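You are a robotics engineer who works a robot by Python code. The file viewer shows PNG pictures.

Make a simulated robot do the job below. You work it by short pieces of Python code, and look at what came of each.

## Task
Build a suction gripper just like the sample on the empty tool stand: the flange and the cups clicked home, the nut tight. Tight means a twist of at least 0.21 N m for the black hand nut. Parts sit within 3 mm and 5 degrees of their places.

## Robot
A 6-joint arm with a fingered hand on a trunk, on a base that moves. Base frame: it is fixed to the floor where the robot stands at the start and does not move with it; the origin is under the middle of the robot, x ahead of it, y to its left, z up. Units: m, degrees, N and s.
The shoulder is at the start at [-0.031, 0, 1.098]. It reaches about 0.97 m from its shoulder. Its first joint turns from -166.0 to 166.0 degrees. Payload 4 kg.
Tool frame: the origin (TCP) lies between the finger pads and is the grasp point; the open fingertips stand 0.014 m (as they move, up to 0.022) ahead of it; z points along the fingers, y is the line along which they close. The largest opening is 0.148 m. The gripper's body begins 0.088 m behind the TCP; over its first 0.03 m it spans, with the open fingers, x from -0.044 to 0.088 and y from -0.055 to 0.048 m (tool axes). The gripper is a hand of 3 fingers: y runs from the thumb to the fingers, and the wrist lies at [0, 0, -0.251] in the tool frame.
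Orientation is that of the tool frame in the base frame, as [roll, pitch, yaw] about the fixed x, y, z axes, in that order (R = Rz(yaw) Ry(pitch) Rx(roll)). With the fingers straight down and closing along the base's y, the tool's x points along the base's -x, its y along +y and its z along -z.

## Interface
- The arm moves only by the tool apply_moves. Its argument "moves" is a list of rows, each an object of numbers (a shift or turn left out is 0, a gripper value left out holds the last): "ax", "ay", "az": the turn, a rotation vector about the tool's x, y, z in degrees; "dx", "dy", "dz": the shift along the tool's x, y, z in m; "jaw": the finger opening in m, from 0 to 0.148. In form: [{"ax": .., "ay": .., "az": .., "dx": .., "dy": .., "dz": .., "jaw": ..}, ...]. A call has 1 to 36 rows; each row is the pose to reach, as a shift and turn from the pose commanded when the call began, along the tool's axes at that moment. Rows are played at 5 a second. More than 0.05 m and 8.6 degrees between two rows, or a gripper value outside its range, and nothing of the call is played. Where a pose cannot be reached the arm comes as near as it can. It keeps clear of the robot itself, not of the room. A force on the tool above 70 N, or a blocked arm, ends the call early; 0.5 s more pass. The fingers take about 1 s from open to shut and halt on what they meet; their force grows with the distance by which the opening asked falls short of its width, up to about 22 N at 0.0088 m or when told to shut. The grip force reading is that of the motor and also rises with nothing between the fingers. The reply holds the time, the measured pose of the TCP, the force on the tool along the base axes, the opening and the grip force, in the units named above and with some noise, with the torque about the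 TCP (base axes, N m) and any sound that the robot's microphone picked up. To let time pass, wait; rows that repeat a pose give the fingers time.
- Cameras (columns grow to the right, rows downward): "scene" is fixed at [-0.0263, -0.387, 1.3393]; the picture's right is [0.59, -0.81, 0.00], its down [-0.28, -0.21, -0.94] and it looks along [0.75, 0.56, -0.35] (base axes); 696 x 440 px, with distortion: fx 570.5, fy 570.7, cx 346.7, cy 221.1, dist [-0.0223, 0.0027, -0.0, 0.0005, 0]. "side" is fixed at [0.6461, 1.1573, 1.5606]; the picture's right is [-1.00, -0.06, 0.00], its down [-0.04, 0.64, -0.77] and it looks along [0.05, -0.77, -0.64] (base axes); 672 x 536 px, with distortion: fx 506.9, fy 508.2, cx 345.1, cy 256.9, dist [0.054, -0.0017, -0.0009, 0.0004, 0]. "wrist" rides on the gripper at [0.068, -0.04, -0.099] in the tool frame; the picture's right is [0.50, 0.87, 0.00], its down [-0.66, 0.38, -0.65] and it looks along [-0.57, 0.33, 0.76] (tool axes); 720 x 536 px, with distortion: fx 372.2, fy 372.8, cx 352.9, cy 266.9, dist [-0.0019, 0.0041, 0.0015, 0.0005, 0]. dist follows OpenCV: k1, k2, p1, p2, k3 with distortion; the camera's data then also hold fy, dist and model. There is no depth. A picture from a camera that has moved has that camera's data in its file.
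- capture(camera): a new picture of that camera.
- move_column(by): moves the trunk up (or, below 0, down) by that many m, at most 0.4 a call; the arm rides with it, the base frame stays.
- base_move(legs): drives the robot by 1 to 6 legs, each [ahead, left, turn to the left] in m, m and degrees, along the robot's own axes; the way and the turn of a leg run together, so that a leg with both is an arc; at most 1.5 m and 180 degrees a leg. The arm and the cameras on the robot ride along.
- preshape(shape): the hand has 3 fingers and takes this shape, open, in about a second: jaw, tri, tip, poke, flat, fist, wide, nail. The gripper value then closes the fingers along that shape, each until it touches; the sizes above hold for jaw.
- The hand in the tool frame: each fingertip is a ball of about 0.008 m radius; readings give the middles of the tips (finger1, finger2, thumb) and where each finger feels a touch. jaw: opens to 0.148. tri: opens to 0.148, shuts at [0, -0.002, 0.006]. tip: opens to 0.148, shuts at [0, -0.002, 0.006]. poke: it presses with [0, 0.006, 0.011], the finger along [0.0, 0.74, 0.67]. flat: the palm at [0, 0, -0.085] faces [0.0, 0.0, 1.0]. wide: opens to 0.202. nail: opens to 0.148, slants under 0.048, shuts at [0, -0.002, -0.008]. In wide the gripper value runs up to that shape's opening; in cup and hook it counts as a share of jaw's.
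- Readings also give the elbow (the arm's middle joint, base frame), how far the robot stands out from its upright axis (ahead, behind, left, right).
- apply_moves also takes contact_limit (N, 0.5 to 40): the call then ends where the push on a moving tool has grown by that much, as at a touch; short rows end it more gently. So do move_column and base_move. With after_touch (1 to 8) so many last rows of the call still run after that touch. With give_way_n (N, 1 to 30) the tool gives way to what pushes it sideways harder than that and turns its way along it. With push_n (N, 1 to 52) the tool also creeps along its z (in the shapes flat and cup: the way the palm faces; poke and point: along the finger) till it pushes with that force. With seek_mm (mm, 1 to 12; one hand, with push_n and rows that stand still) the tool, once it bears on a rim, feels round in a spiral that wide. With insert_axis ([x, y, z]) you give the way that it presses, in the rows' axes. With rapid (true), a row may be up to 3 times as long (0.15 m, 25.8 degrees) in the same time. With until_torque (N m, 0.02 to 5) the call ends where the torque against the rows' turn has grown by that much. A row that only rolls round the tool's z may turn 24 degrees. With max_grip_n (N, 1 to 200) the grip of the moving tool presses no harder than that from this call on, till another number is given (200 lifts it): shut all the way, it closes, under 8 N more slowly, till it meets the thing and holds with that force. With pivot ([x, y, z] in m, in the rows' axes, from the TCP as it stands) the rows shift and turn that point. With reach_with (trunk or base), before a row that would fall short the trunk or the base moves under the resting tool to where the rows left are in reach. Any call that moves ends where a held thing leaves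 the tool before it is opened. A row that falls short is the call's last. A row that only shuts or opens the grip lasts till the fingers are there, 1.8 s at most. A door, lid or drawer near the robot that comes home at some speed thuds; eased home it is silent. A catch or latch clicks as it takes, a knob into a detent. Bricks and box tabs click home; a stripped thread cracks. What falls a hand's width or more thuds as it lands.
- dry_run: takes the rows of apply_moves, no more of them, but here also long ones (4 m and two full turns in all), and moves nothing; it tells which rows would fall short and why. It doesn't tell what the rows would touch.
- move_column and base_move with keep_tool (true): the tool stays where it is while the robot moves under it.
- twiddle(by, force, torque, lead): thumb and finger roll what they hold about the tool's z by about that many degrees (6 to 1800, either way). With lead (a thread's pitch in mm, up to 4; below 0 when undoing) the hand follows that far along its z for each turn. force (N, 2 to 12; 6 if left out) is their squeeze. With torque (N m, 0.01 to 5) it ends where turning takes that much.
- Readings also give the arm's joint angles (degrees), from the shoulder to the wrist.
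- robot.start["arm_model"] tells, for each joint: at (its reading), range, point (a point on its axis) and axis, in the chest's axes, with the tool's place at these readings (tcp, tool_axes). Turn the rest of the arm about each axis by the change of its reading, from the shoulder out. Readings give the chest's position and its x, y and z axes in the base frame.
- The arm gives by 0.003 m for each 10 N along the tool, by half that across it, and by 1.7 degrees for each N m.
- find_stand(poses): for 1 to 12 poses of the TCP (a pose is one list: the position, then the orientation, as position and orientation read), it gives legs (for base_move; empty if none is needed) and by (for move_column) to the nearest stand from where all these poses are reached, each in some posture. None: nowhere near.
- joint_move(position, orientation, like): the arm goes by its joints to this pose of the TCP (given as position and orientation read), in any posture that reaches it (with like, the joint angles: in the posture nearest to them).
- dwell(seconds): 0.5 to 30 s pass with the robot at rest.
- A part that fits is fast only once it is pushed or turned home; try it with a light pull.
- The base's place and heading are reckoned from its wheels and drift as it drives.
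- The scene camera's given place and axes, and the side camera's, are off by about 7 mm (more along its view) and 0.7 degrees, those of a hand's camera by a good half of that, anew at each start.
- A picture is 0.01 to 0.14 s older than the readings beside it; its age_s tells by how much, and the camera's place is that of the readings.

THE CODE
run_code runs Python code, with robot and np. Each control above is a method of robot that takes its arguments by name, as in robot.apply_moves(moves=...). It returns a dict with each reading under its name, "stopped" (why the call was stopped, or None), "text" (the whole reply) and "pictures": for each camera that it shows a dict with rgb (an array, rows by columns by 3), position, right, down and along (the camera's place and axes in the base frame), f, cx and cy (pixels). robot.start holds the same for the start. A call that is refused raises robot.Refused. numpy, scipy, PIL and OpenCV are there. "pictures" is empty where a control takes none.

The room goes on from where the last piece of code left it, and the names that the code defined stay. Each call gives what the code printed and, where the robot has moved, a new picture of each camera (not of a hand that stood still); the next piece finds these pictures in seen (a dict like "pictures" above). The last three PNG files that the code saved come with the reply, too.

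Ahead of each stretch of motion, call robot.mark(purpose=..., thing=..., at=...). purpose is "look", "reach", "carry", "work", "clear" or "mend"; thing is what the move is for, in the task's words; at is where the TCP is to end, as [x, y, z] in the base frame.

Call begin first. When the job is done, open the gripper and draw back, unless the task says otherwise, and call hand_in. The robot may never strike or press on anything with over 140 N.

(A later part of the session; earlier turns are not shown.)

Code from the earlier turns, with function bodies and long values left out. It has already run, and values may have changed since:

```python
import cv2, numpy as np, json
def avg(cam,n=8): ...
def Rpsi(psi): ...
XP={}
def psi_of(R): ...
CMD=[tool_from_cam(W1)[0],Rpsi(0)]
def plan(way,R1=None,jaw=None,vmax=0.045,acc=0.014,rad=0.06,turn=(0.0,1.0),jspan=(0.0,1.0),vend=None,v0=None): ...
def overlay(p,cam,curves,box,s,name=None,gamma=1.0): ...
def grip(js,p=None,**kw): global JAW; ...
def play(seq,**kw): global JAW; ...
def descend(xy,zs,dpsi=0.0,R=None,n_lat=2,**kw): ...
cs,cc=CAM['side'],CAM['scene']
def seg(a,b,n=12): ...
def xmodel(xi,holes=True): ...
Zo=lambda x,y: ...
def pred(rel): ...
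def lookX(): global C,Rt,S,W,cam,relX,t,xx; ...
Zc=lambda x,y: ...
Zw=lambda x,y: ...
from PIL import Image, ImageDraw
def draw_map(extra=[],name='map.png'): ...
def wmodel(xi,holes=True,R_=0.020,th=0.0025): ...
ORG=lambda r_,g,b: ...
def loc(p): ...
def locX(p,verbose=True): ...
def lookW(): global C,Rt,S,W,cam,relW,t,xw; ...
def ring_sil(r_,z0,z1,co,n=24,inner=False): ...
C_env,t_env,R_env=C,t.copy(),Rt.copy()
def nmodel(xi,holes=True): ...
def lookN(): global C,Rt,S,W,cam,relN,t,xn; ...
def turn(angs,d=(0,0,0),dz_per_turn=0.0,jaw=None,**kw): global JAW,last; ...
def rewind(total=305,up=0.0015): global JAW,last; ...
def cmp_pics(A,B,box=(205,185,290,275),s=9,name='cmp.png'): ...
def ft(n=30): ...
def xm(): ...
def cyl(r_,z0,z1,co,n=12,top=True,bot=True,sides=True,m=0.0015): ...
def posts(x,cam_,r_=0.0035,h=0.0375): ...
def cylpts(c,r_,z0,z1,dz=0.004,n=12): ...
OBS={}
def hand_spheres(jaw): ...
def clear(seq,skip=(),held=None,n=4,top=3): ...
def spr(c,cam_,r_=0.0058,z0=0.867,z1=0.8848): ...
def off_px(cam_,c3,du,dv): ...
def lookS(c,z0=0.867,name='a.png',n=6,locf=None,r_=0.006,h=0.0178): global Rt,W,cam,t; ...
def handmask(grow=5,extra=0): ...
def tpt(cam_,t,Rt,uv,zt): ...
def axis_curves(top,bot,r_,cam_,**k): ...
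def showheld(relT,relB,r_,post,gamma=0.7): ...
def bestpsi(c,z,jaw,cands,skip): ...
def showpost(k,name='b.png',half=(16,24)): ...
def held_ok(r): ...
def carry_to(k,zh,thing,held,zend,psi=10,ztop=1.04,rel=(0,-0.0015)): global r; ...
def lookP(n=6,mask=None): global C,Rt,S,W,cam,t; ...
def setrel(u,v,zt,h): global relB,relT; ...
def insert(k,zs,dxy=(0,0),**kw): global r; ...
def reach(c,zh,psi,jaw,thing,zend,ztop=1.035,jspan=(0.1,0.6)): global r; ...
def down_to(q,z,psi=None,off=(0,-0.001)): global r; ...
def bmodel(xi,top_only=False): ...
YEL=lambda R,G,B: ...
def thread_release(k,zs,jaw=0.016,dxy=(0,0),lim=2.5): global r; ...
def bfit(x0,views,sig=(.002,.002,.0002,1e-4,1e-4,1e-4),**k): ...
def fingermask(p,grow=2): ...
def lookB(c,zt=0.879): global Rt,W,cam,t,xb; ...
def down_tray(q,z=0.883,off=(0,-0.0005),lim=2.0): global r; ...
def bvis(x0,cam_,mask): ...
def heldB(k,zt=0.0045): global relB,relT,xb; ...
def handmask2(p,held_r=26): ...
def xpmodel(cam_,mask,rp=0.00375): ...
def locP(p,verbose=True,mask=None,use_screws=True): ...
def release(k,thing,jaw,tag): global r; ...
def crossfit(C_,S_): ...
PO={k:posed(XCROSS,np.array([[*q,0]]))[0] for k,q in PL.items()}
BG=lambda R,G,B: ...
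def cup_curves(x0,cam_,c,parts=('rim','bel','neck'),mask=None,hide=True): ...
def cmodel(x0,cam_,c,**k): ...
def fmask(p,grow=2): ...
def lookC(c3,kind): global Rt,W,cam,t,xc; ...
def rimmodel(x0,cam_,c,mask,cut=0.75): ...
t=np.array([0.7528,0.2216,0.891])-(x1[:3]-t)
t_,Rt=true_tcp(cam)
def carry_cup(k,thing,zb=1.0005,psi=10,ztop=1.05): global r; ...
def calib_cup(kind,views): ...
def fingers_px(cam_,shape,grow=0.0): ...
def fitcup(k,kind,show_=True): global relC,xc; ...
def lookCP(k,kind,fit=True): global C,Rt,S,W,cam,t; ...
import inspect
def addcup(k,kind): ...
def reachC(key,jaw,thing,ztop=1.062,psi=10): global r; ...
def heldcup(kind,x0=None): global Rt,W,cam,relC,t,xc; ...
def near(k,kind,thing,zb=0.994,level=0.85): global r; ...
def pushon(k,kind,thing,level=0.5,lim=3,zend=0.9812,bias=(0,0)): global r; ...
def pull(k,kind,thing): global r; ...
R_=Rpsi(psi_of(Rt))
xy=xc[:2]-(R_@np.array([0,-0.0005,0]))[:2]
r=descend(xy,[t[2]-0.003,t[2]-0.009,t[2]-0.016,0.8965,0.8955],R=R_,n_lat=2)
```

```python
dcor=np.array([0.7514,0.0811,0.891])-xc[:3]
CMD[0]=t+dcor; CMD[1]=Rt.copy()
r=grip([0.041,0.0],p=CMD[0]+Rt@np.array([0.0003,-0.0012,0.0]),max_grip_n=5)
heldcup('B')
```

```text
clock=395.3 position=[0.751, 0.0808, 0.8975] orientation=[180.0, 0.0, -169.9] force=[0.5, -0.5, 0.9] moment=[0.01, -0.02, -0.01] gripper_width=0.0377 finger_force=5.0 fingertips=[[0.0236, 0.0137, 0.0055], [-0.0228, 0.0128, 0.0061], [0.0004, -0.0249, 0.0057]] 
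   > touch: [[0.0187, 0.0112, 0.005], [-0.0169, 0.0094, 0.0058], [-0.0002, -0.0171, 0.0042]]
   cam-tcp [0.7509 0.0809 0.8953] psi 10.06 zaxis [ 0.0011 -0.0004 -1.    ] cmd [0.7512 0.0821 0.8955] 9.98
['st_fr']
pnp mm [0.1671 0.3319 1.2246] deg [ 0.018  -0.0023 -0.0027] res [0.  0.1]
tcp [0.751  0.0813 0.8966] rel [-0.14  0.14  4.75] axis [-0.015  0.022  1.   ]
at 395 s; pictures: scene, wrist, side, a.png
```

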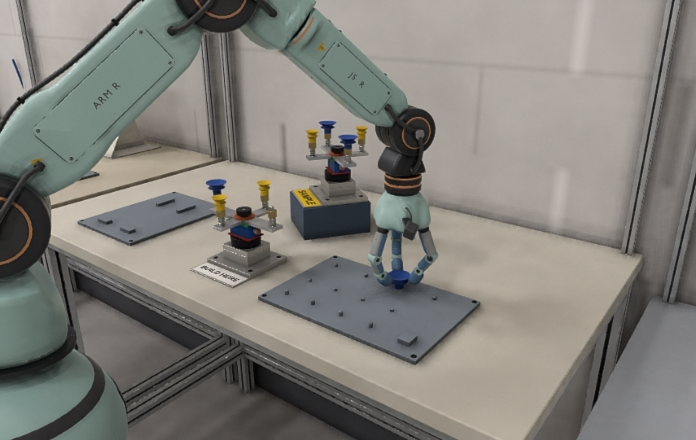

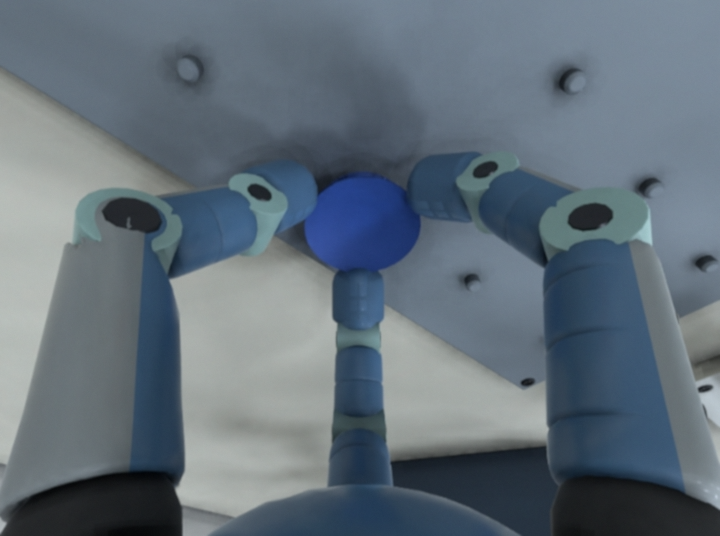

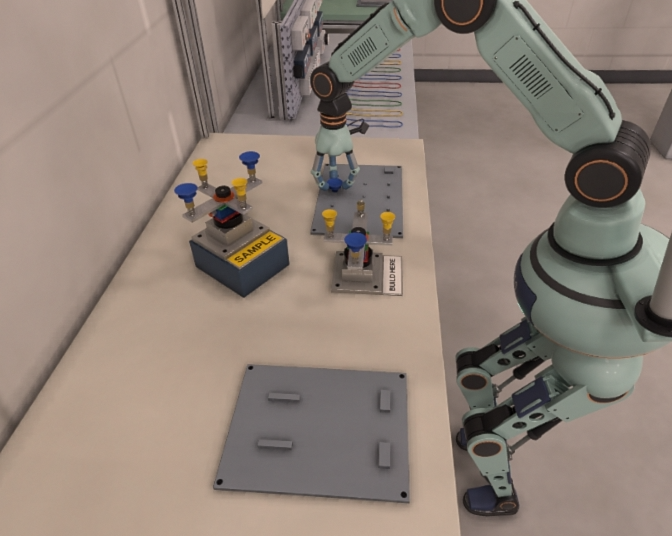

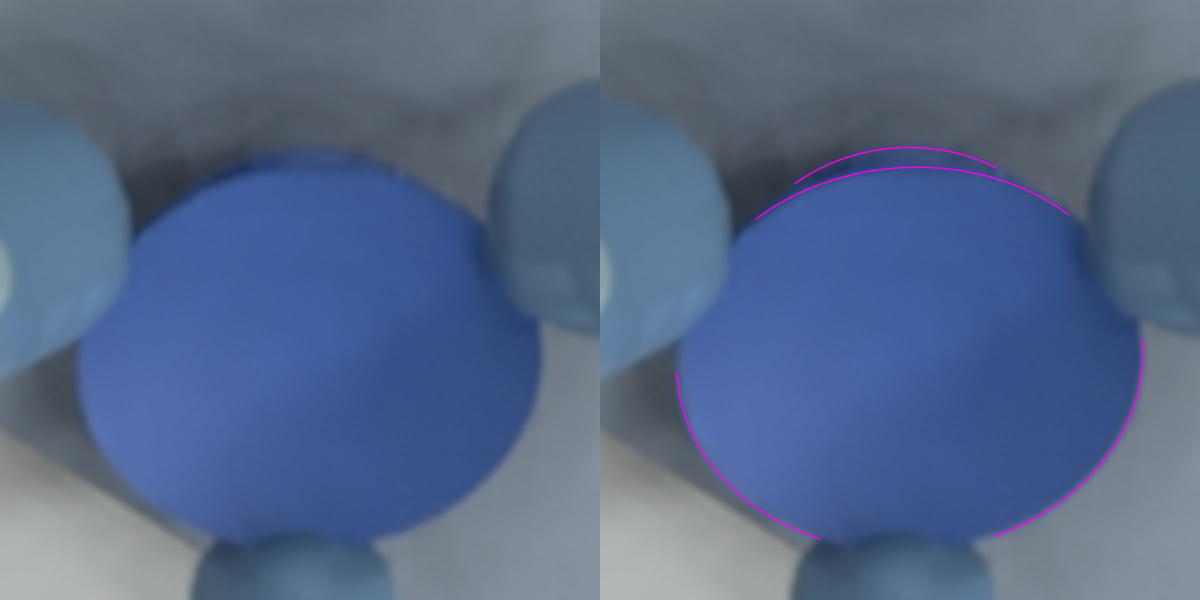

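```python
CMD[0]=t.copy(); CMD[1]=Rt.copy()
del OBS['cB2']
sv=(CMD[0].copy(),CMD[1].copy()); CMD[0]=np.r_[PO['-y'][:2],1.03]; CMD[1]=Rpsi(10)
clear([(np.r_[PO['-y'][:2],1.009],Rpsi(10),0.05)],skip=('post-y',),top=4)
CMD[0],CMD[1]=sv
carry_cup('-y','blue cup',zb=0.999,ztop=1.052)
lookCP('-y','B')
```

```text
gaps [('post+x', np.float64(27.2), 0), ('post-x', np.float64(39.0), 0), ('cross', np.float64(42.5), 0), ('nut', np.float64(46.4), 0)] rows 1
gaps [('post-y', np.float64(5.3), 11), ('pegs', np.float64(39.1), 0), ('post+x', np.float64(39.9), 11), ('cross', np.float64(44.0), 11)] rows 12
clock=398.1 position=[0.6762, 0.3051, 1.0297] orientation=[178.4, -0.8, -169.8] force=[-0.3, 0.9, 0.0] moment=[-0.05, 0.02, 0.02] gripper_width=0.0359 finger_force=4.6 fingertips=[[0.0229, 0.014, 0.0062], [-0.0236, 0.012, 0.0057], [0.0004, -0.0249, 0.0057]] 
   > touch: [[0.0171, 0.0103, 0.0064], [-0.0181, 0.0092, 0.0064], [0.0004, -0.019, 0.0047]]
   cam-tcp [0.6762 0.3051 1.0281] psi 10.12 zaxis [-0.0225  0.0247 -0.9994] cmd [0.6771 0.3069 1.0277] 9.99
['st_nr', 'tR_fl', 'tL_fr', 'sa_nr', 'sa_nl']
pnp mm [-0.1101  0.6777  1.3646] deg [-0.0087 -0.0054  0.0102] res [ 0.1  0.1 -0.2 -0.  -0.1 -0.2  0.   0.2  0.2  0. ]
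mfit [0.6792 0.3823 0.953 ] [-1.52 -0.01  0.12] [] n [63] bias [0.12] med 0.13
locP shift mm [ 0.03 -0.15  0.35]
tcp [0.676  0.3055 1.0297] 10.1 [-0.0213  0.0257 -0.9994]
mfit [0.6764 0.3057 1.0242] [ 0.06 -0.05 -0.24] [] n [75, 121, 104] bias [ 0.   -0.07 -0.12] med 0.25
wrist rel [-0.41 -0.05  5.25] rim off [-0.91 -1.45 71.19] neck off [-0.83 -1.79 47.19] axis [-0.003  0.014  1.   ]
all rel [-0.52 -0.07  5.47] rim off [-0.81 -1.45 70.96] neck off [-0.71 -1.47 46.96] axis [-0.004  0.001  1.   ]
at 398 s; pictures: scene, wrist, side, a.png, b.png
```

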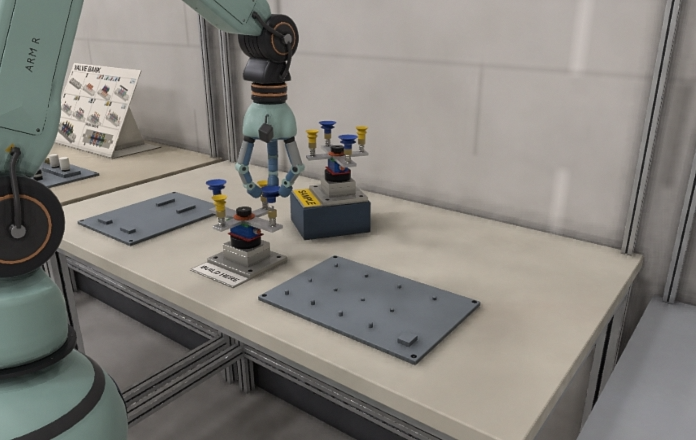

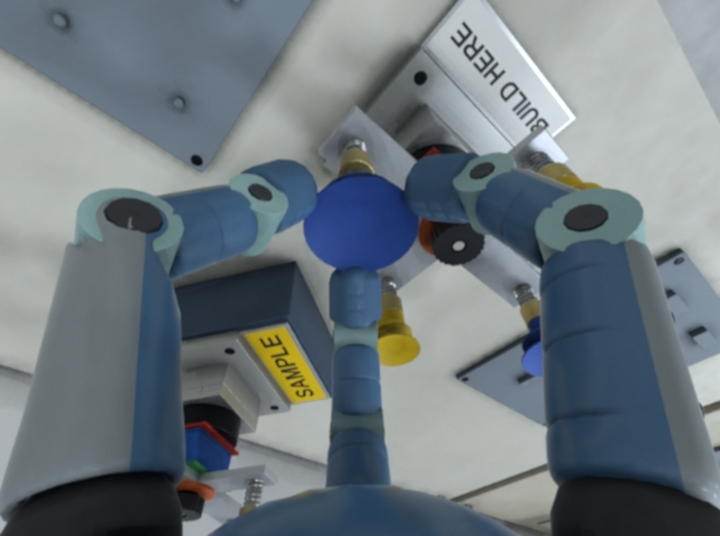

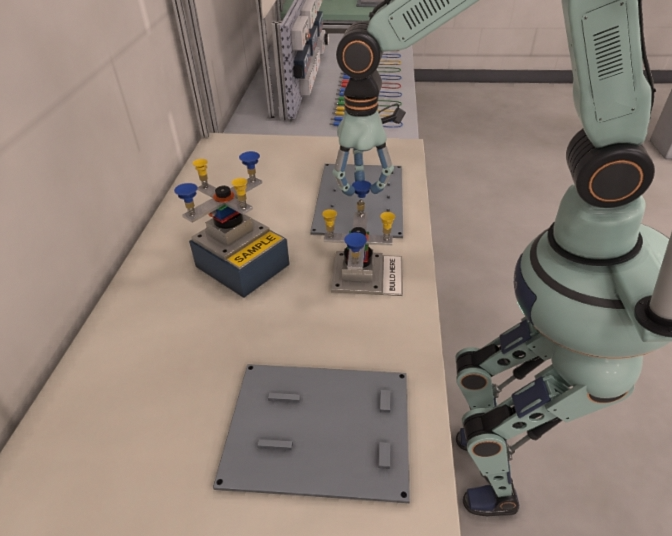

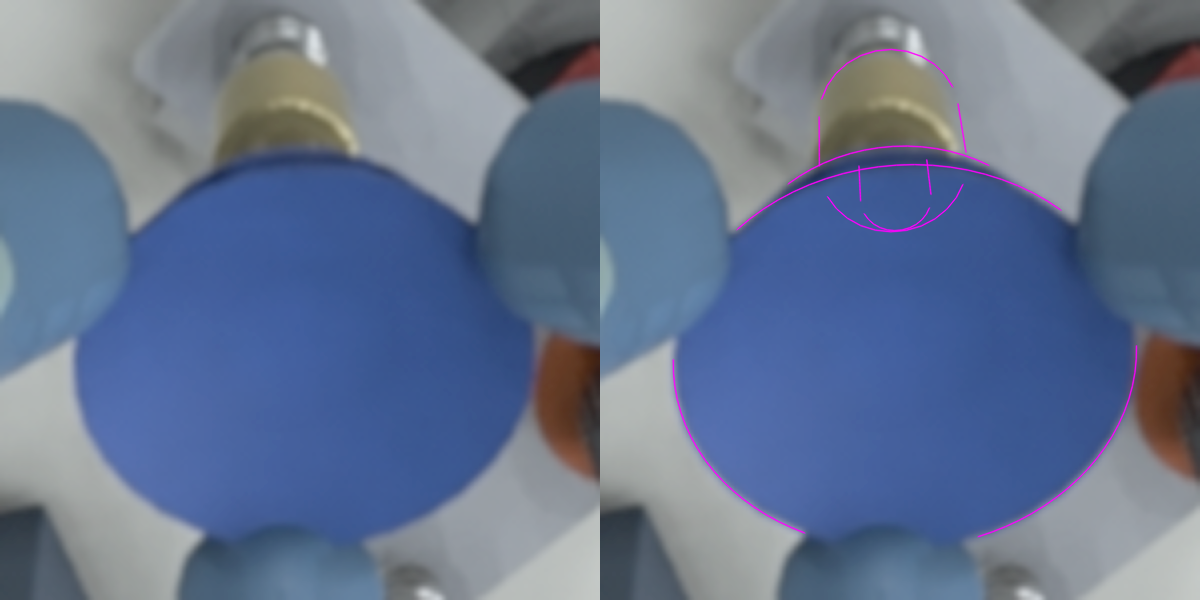

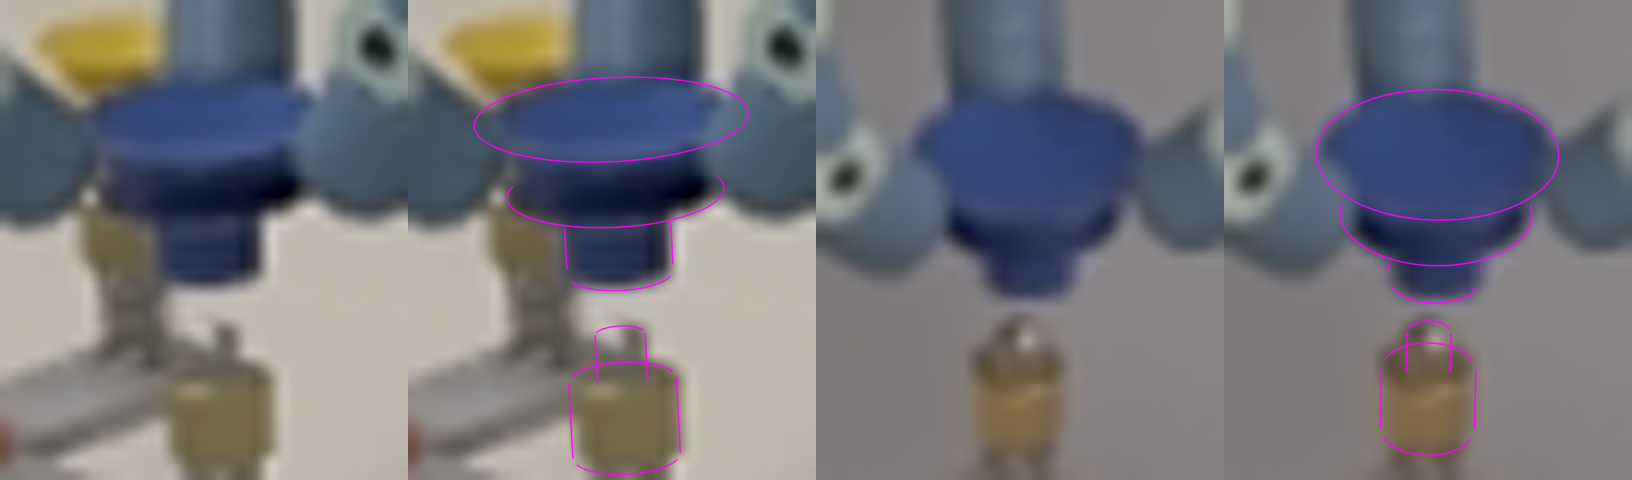

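```python
near('-y','B','blue cup',zb=0.9938,level=0.0)
```

```text
clock=399.0 position=[0.6789, 0.3069, 1.0225] orientation=[178.4, -0.8, -169.8] force=[0.0, 0.4, -1.0] moment=[0.01, 0.0, -0.01] gripper_width=0.0372 finger_force=5.0 fingertips=[[0.023, 0.0116, 0.0051], [-0.0223, 0.0119, 0.0049], [0.0004, -0.0249, 0.0057]] 
   > touch: [[0.0179, 0.0106, 0.0042], [-0.0175, 0.0097, 0.0042], [0.0003, -0.0185, 0.0045]]
   cam-tcp [0.6765 0.3067 1.0215] psi 10.14 zaxis [-0.0217  0.0258 -0.9994] cmd [0.6767 0.307  1.0233] 10.11
['st_nr', 'tR_fl', 'tL_fr', 'sa_nr', 'sa_nl']
pnp mm [-0.1373  0.7679  0.9961] deg [-0.0091  0.0003  0.0155] res [ 0.1  0.1 -0.3 -0.1  0.  -0.2  0.   0.2  0.2 -0.1]
mfit [0.6791 0.3823 0.9528] [-1.41 -0.04  0.14] [] n [78] bias [0.18] med 0.1
locP shift mm [ 0.08 -0.23  0.53]
tcp [0.6762 0.3072 1.0229] 10.0 [-0.0203  0.0274 -0.9994]
mfit [0.6765 0.3074 1.0175] [-0.02  1.18  1.05] [] n [76, 117, 102] bias [ 0.07 -0.07 -0.11] med 0.22
wrist rel [ 0.05 -0.11  4.8 ] rim off [-1.13  0.03 64.83] neck off [-1.36  0.18 40.83] axis [ 0.01  -0.006  1.   ]
all rel [-0.4  -0.    5.36] rim off [-0.72  0.24 64.27] neck off [-1.16  0.73 40.27] axis [ 0.018 -0.021  1.   ]
at 399 s; pictures: scene, wrist, side, a.png, b.png
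```

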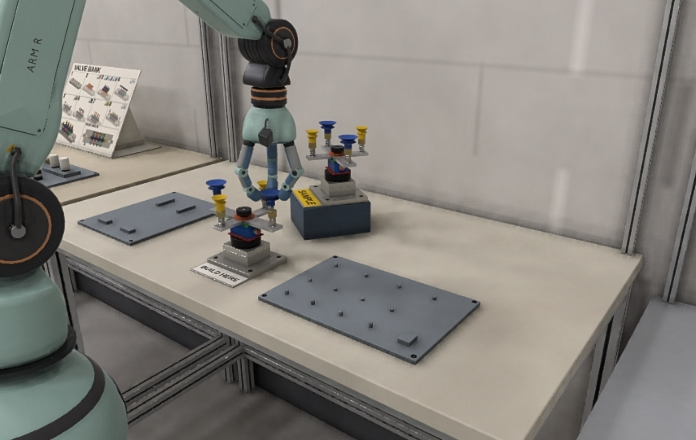

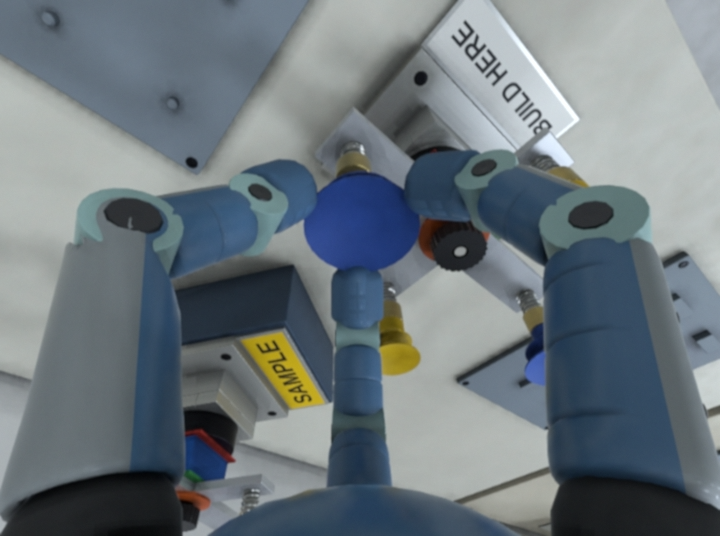

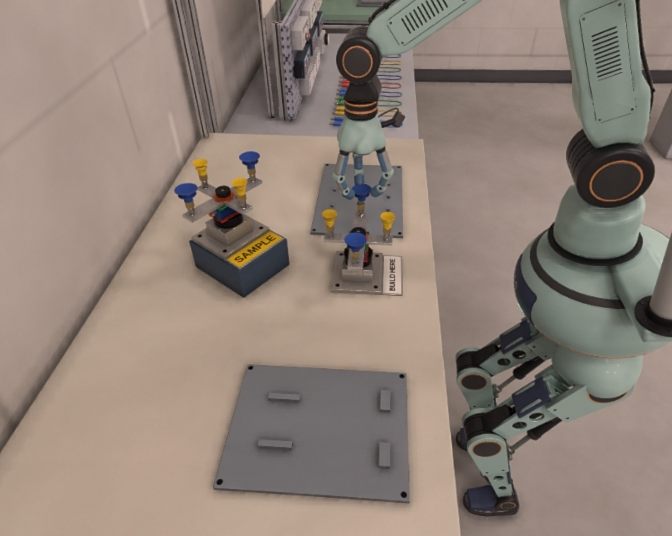

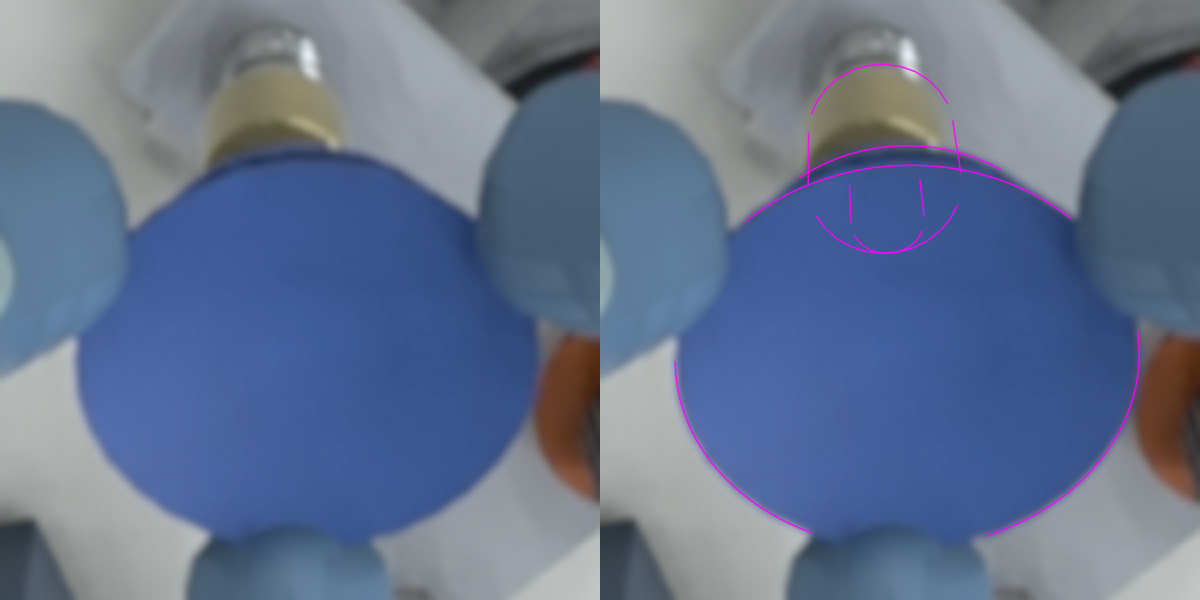

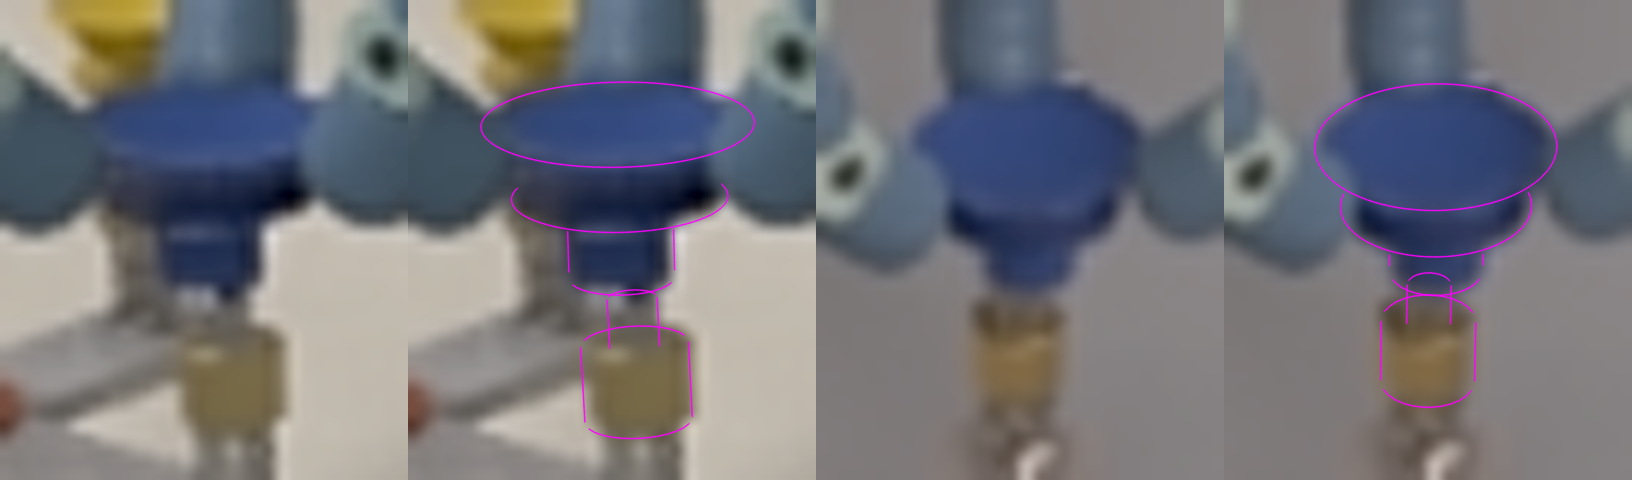

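```python
CMD[0]=t.copy(); CMD[1]=Rt.copy()
xy=t[:2]+np.array([0.0012,-0.0006])
robot.mark(purpose='carry',thing='blue cup',at=[*xy,1.0115])
r=descend(xy,[t[2]-d for d in (0.0003,0.001,0.003,0.005,0.007,0.009,0.011,0.0125)],R=Rt,n_lat=1,contact_limit=3)
lookCP('-y','B')
```

```text
clock=401.2 position=[0.6778, 0.3065, 1.0122] orientation=[178.3, -0.8, -169.8] force=[-0.8, -0.6, -0.5] moment=[-0.05, 0.03, 0.0] gripper_width=0.0353 finger_force=4.8 fingertips=[[0.0219, 0.0118, 0.0058], [-0.0212, 0.0107, 0.0055], [-0.0004, -0.0244, 0.0057]] 
   > touch: [[0.0178, 0.0103, 0.0058], [-0.017, 0.0105, 0.0048], [-0.0006, -0.0192, 0.0053]]
   > heard: snap
   > stopped in row 8: the force on the tool changed by as much as was asked; the commanded pose now lies on the row's line, as far along as the tool got
   STOPPED stopped in row 8: the force on the tool changed by as much as was asked; the commanded pose now lies on the row's line, as far along as the tool got
   cam-tcp [0.6773 0.3059 1.0108] psi 10.12 zaxis [-0.0209  0.0251 -0.9995] cmd [0.6774 0.3066 1.0115] 10.02
['st_nr', 'tR_fl', 'tL_fr', 'sa_nr', 'sa_nl']
pnp mm [-0.3336  0.9157  1.588 ] deg [-0.0006  0.0028  0.0192] res [ 0.1  0.1 -0.3 -0.   0.1 -0.1  0.   0.1  0.1 -0.1]
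mfit [0.679  0.3822 0.9529] [-1.43  0.02  0.12] [] n [75] bias [0.22] med 0.14
locP shift mm [ 0.16 -0.1   0.35]
tcp [0.6769 0.3067 1.0127] 10.0 [-0.0199  0.0258 -0.9995]
mfit [0.6771 0.3068 1.0077] [-0.03 -0.04 -0.22] [] n [70, 107, 95] bias [-0.05 -0.04 -0.14] med 0.28
wrist rel [-0.58  0.14  5.2 ] rim off [ 0.19 -0.02 54.24] neck off [ 0.1  -0.39 30.24] axis [0.004 0.015 1.   ]
all rel [-0.29 -0.08  5.  ] rim off [-0.05 -0.3  54.44] neck off [ 0.04 -0.32 30.44] axis [-0.004  0.001  1.   ]
at 401 s; pictures: scene, wrist, side, a.png, b.png
```

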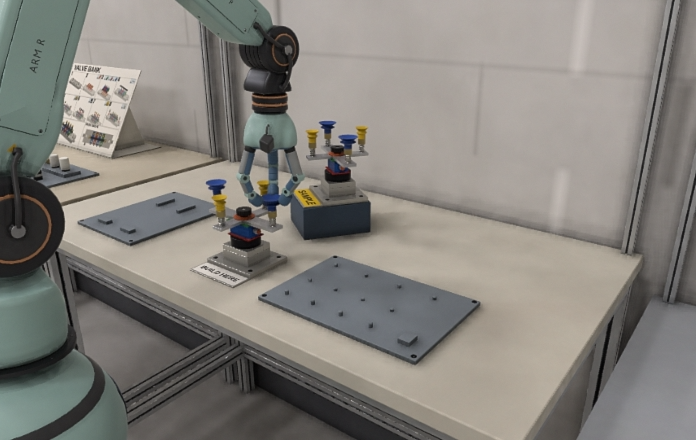

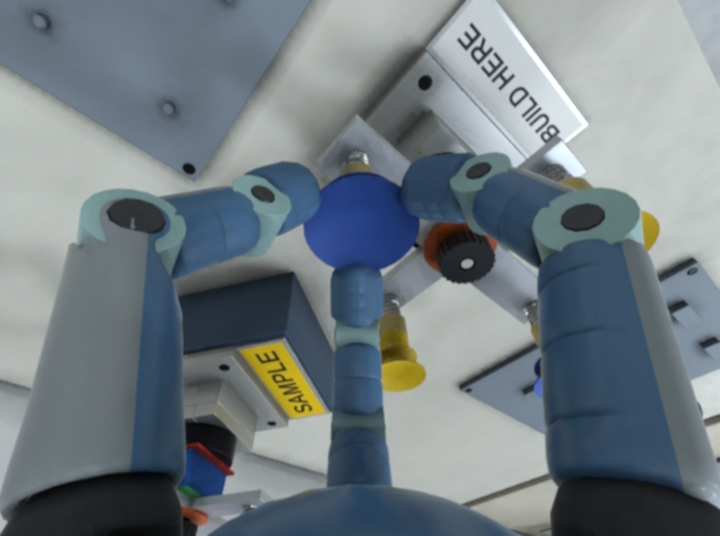

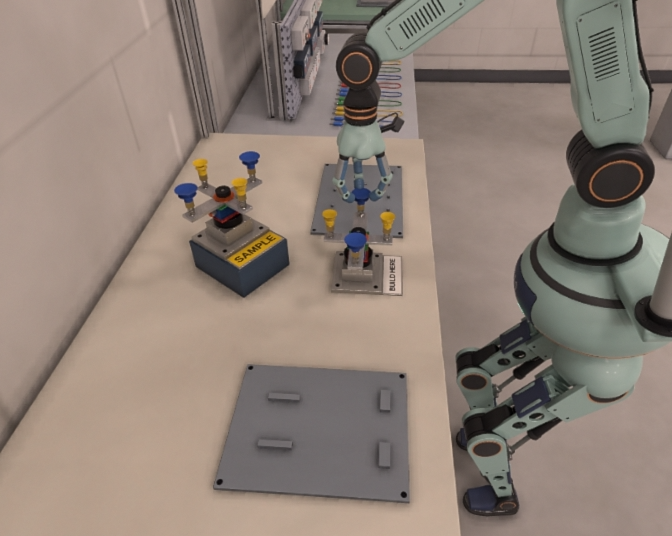

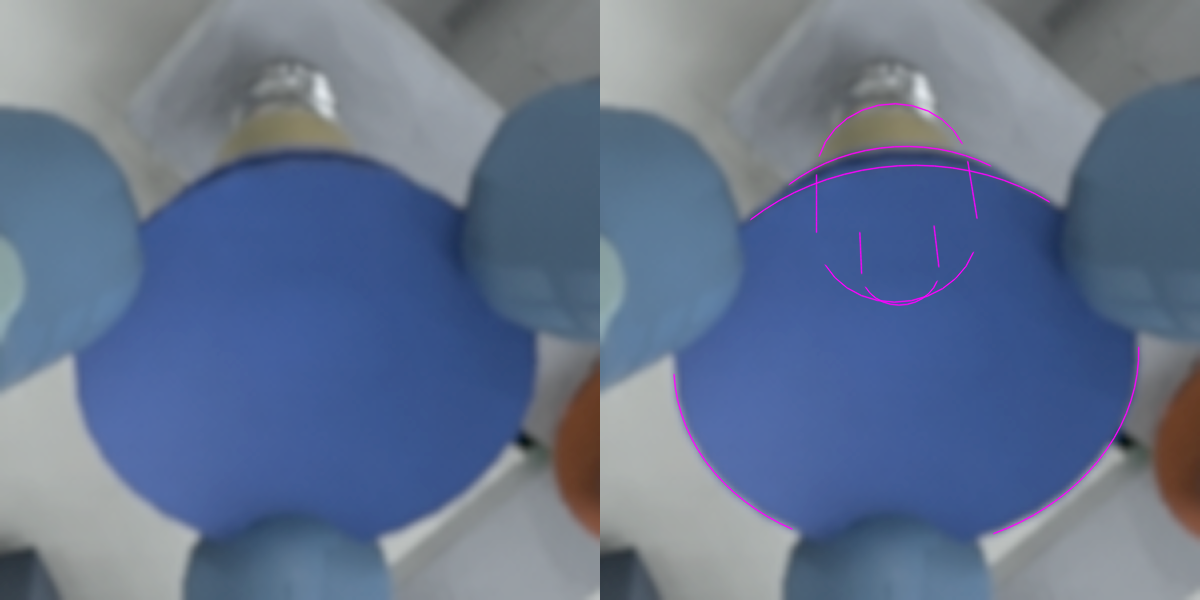

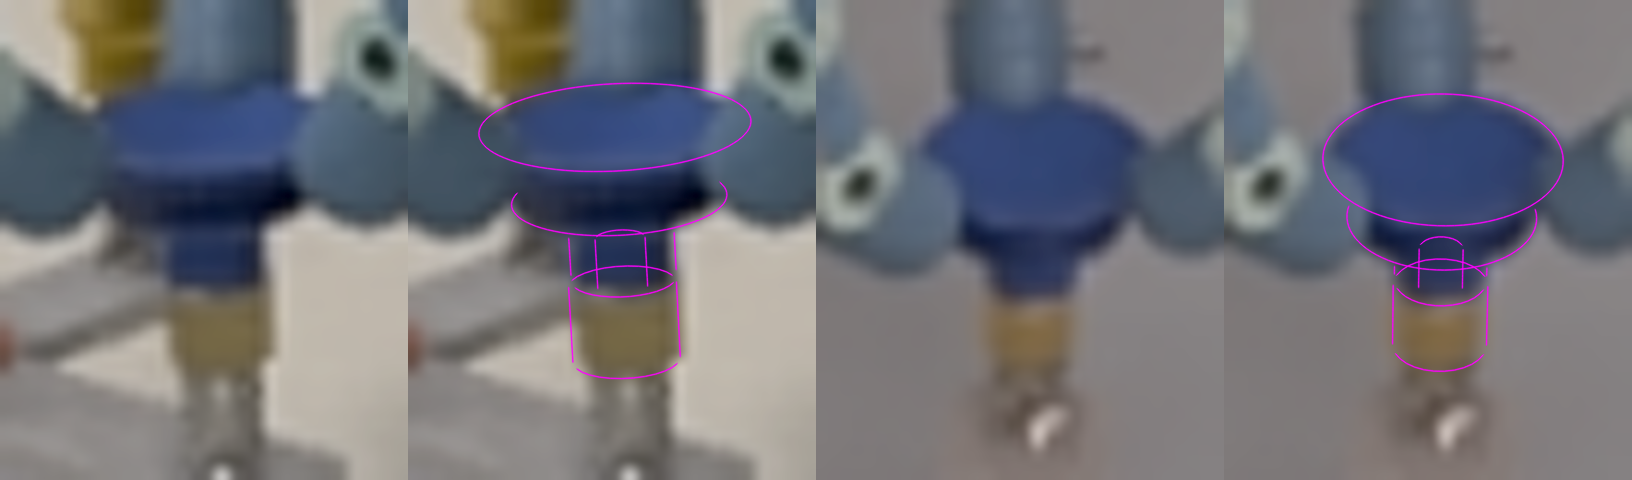

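```python
pull('-y','B','blue cup')
```

```text
clock=402.3 position=[0.6776, 0.3066, 1.0125] orientation=[178.4, -0.7, -169.8] force=[-0.3, 0.0, -1.3] moment=[0.03, -0.03, 0.02] gripper_width=0.0352 finger_force=5.3 fingertips=[[0.0223, 0.0117, 0.0046], [-0.0219, 0.0113, 0.0049], [-0.0004, -0.0244, 0.0057]] 
   > touch: [[0.0187, 0.0093, 0.0051], [-0.017, 0.0099, 0.0047], [0.0004, -0.0188, 0.0049]]
   > stopped in row 3: the force on the tool changed by as much as was asked; the commanded pose now lies on the row's line, as far along as the tool got
   STOPPED stopped in row 3: the force on the tool changed by as much as was asked; the commanded pose now lies on the row's line, as far along as the tool got
   cam-tcp [0.6772 0.306  1.011 ] psi 10.13 zaxis [-0.0203  0.0249 -0.9995] cmd [0.6769 0.3067 1.0127] 10.02
['st_nr', 'tR_fl', 'sa_nr', 'sa_nl']
pnp mm [-0.3089  0.8813  1.5593] deg [0.0012 0.001  0.0125] res [ 0.1  0.1 -0.3 -0.   0.1  0.1  0.1 -0.1]
mfit [0.6791 0.3824 0.9528] [-1.45  0.02  0.13] [] n [70] bias [0.19] med 0.12
locP shift mm [ 0.09 -0.26  0.55]
tcp [0.6767 0.3066 1.0131] 10.0 [-0.019   0.0257 -0.9995]
mfit [0.6773 0.3068 1.0076] [-0.   -0.15 -0.08] [] n [68, 109, 100] bias [ 0.   -0.02 -0.12] med 0.25
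wrist rel [-0.59 -0.05  5.28] rim off [ 0.04 -0.31 54.54] neck off [ 0.03 -0.66 30.54] axis [0.001 0.015 1.   ]
all rel [-0.62 -0.09  5.41] rim off [ 0.08 -0.33 54.41] neck off [ 0.12 -0.4  30.41] axis [-0.001  0.003  1.   ]
at 402 s; pictures: scene, wrist, side, a.png, b.png
```

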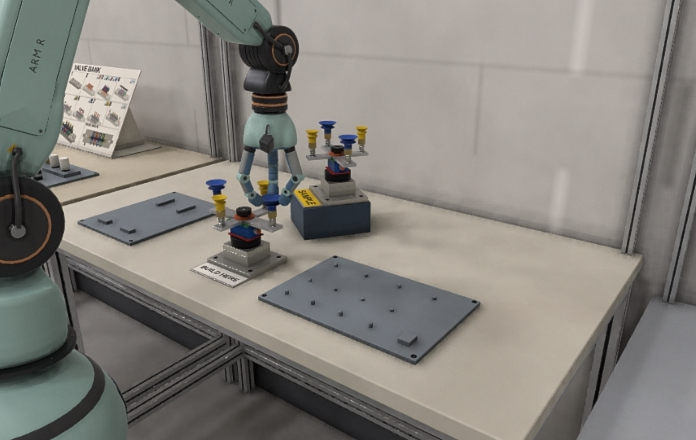

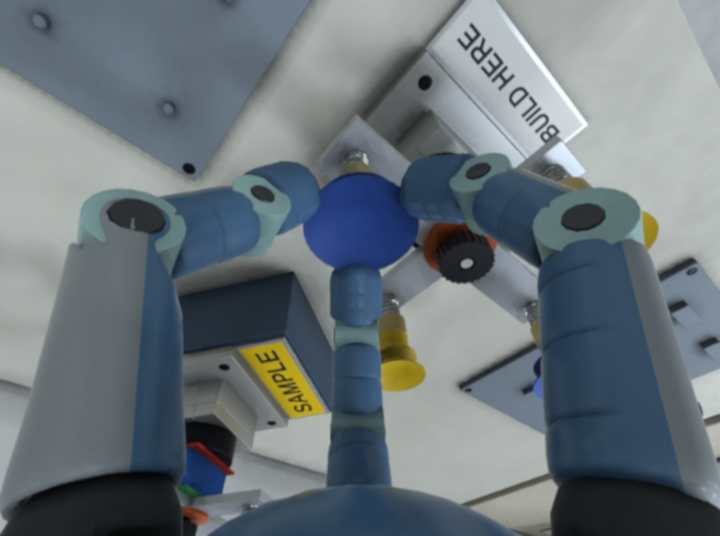

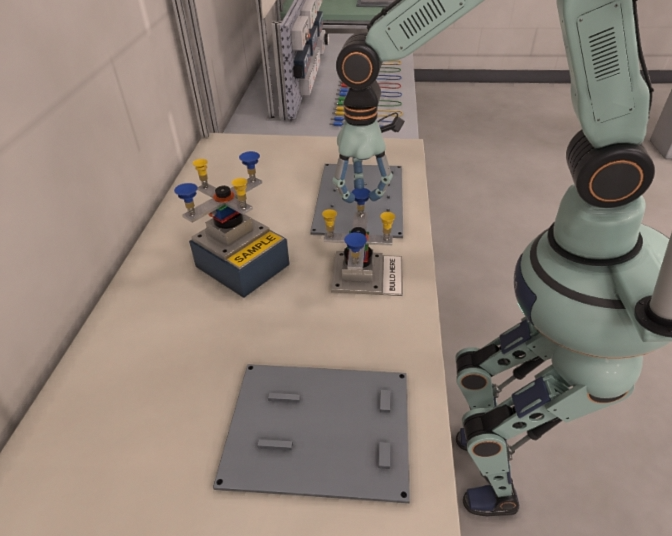

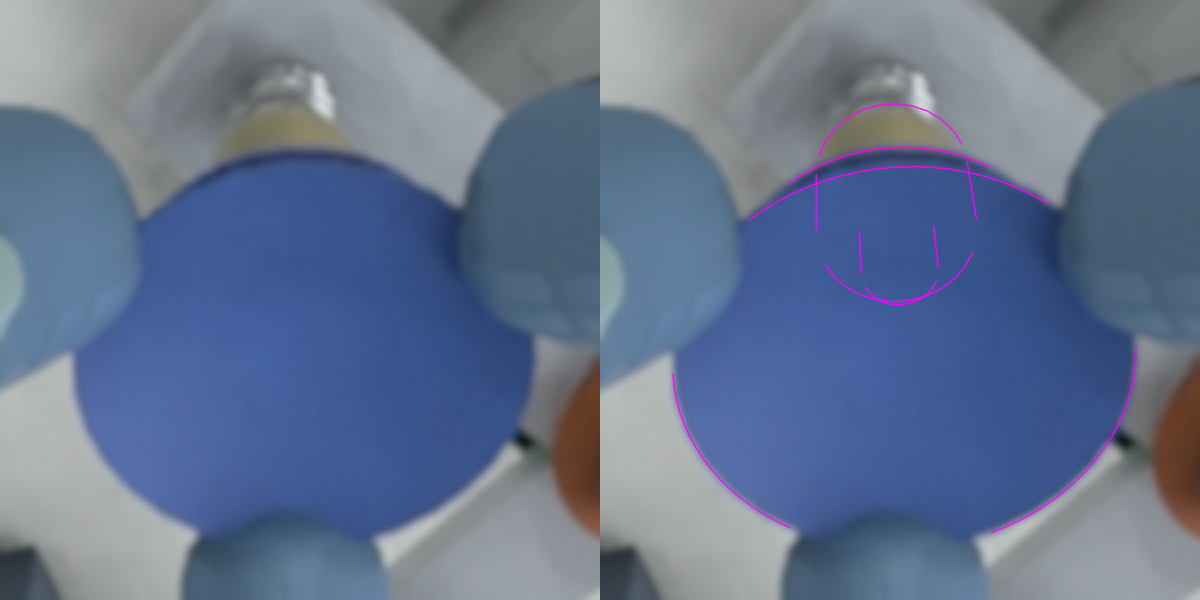

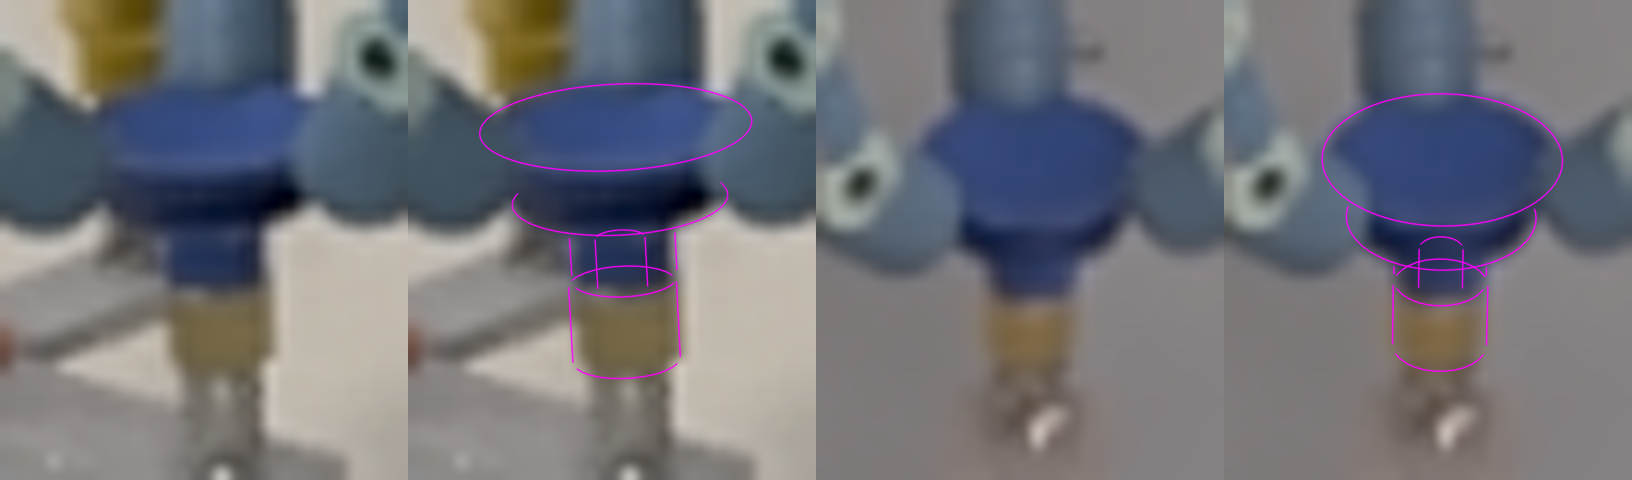

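```python
release('-y','blue cup',0.052,'cup'); addcup('-y','B')
assert r['gripper_width']>0.048 and 'heard' not in r['text']
p0=CMD[0].copy(); R0=CMD[1].copy(); tg=np.array([0.575,0.27,1.10])
pre=[(p0+[0,0,0.006],R0,None),(p0+[0,0,0.020],R0,None)]
CMD[0]=p0+[0,0,0.020]
seq=plan([[*p0[:2],1.075],tg],Rpsi(10),0.148,rad=0.05,jspan=(0.3,1.0),v0=0.018,vmax=0.035)
CMD[0]=p0; seq=pre+seq
clear(seq,top=5)
robot.mark(purpose='clear',thing='suction gripper',at=list(tg))
r=play(seq)
```

```text
clock=403.3 position=[0.6779, 0.3053, 1.0122] orientation=[178.4, -0.7, -169.8] force=[0.1, -0.4, 0.2] moment=[0.04, -0.03, 0.0] gripper_width=0.0529 finger_force=0.1 fingertips=[[0.0289, 0.0172, 0.0048], [-0.0289, 0.017, 0.0062], [0.0002, -0.0341, 0.0053]] 
   > mean force: [-0.31, -0.25, -0.42]
   cam-tcp [0.6777 0.3056 1.013 ] psi 10.2 zaxis [-0.0212  0.0252 -0.9995] cmd [0.6767 0.3066 1.0131] 10.05
gaps [('post-y', np.float64(7.6), 0), ('post+x', np.float64(28.9), 0), ('post-x', np.float64(40.6), 0), ('cross', np.float64(48.0), 0), ('nut', np.float64(49.9), 0)] rows 8
clock=405.4 position=[0.5757, 0.2693, 1.0993] orientation=[-179.9, 0.2, -169.7] force=[1.1, 0.1, -0.5] moment=[-0.01, -0.01, 0.03] gripper_width=0.1383 finger_force=0.0 fingertips=[[0.0707, 0.0407, 0.0057], [-0.0704, 0.0414, 0.0061], [-0.0006, -0.0795, 0.0057]] 
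   cam-tcp [0.5755 0.2695 1.0988] psi 10.21 zaxis [ 0.0028 -0.0037 -1.    ] cmd [0.575 0.27  1.1  ] 10.0
at 405 s; pictures: scene, wrist, side
```

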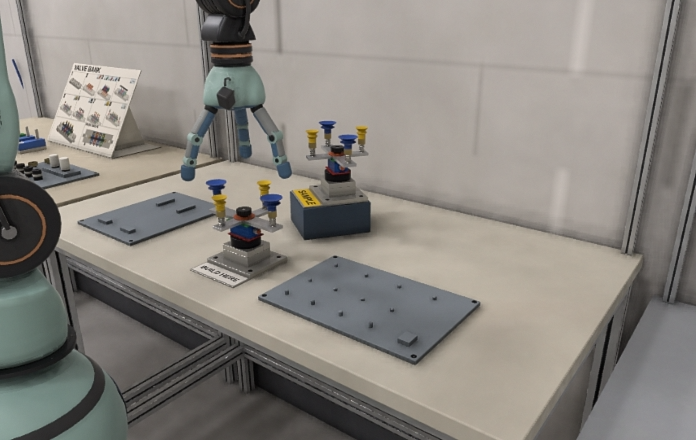

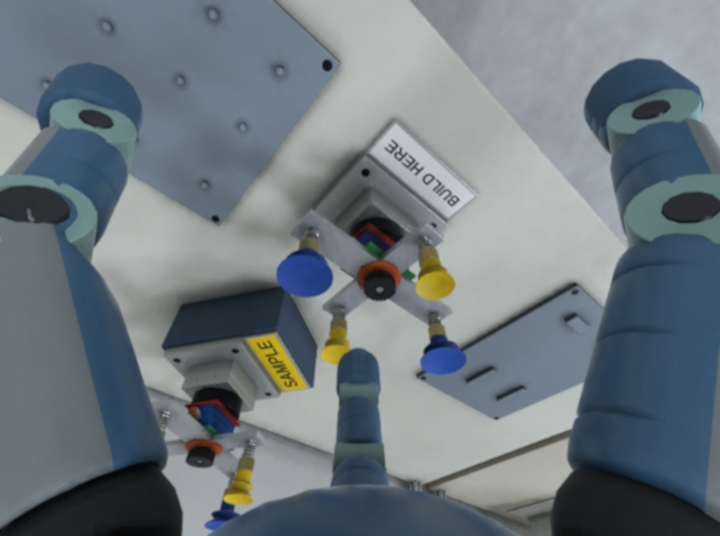

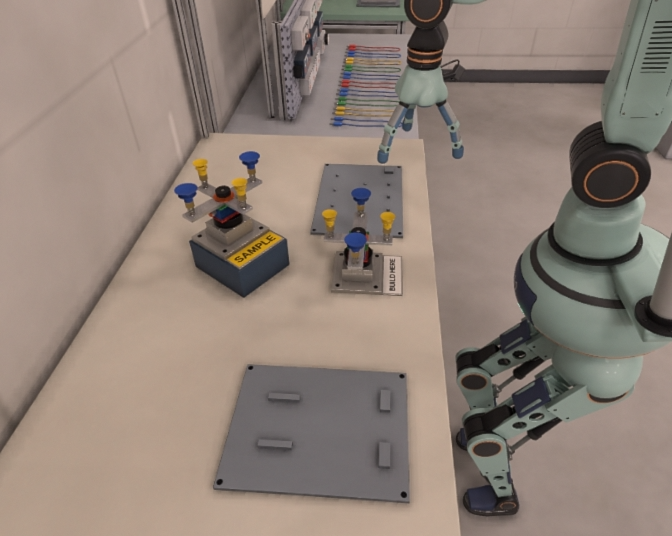

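```python
C=avg('scene',20); S=avg('side',20); W=avg('wrist',10)
a=overlay(C,cc,[],(195,170,295,280),8,None,0.8); b=overlay(C,cc,[],(292,112,382,211),8,None,0.8)
b=cv2.resize(b,(a.shape[1],a.shape[0]),interpolation=cv2.INTER_CUBIC)
Image.fromarray(np.hstack([a,b])).save('a.png')
a=overlay(S,cs,[],(310,180,410,300),7,None,0.8); b=overlay(S,cs,[],(170,140,270,260),7,None,0.8)
Image.fromarray(np.hstack([a,b])).save('b.png')
a=overlay(W,W,[],(265,170,485,390),4,None,0.8)[::-1,::-1]; b=overlay(W,W,[],(120,316,340,536),4,None,0.8)[::-1,::-1]
Image.fromarray(np.hstack([a,b])).save('c.png')
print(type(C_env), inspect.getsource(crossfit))
```

```text
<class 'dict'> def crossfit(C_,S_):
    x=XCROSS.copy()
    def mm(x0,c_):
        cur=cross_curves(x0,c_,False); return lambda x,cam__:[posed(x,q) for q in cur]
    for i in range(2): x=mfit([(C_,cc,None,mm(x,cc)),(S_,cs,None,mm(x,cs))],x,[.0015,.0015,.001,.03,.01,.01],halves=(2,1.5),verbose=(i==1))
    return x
at 405 s; pictures: a.png, b.png, c.png
```

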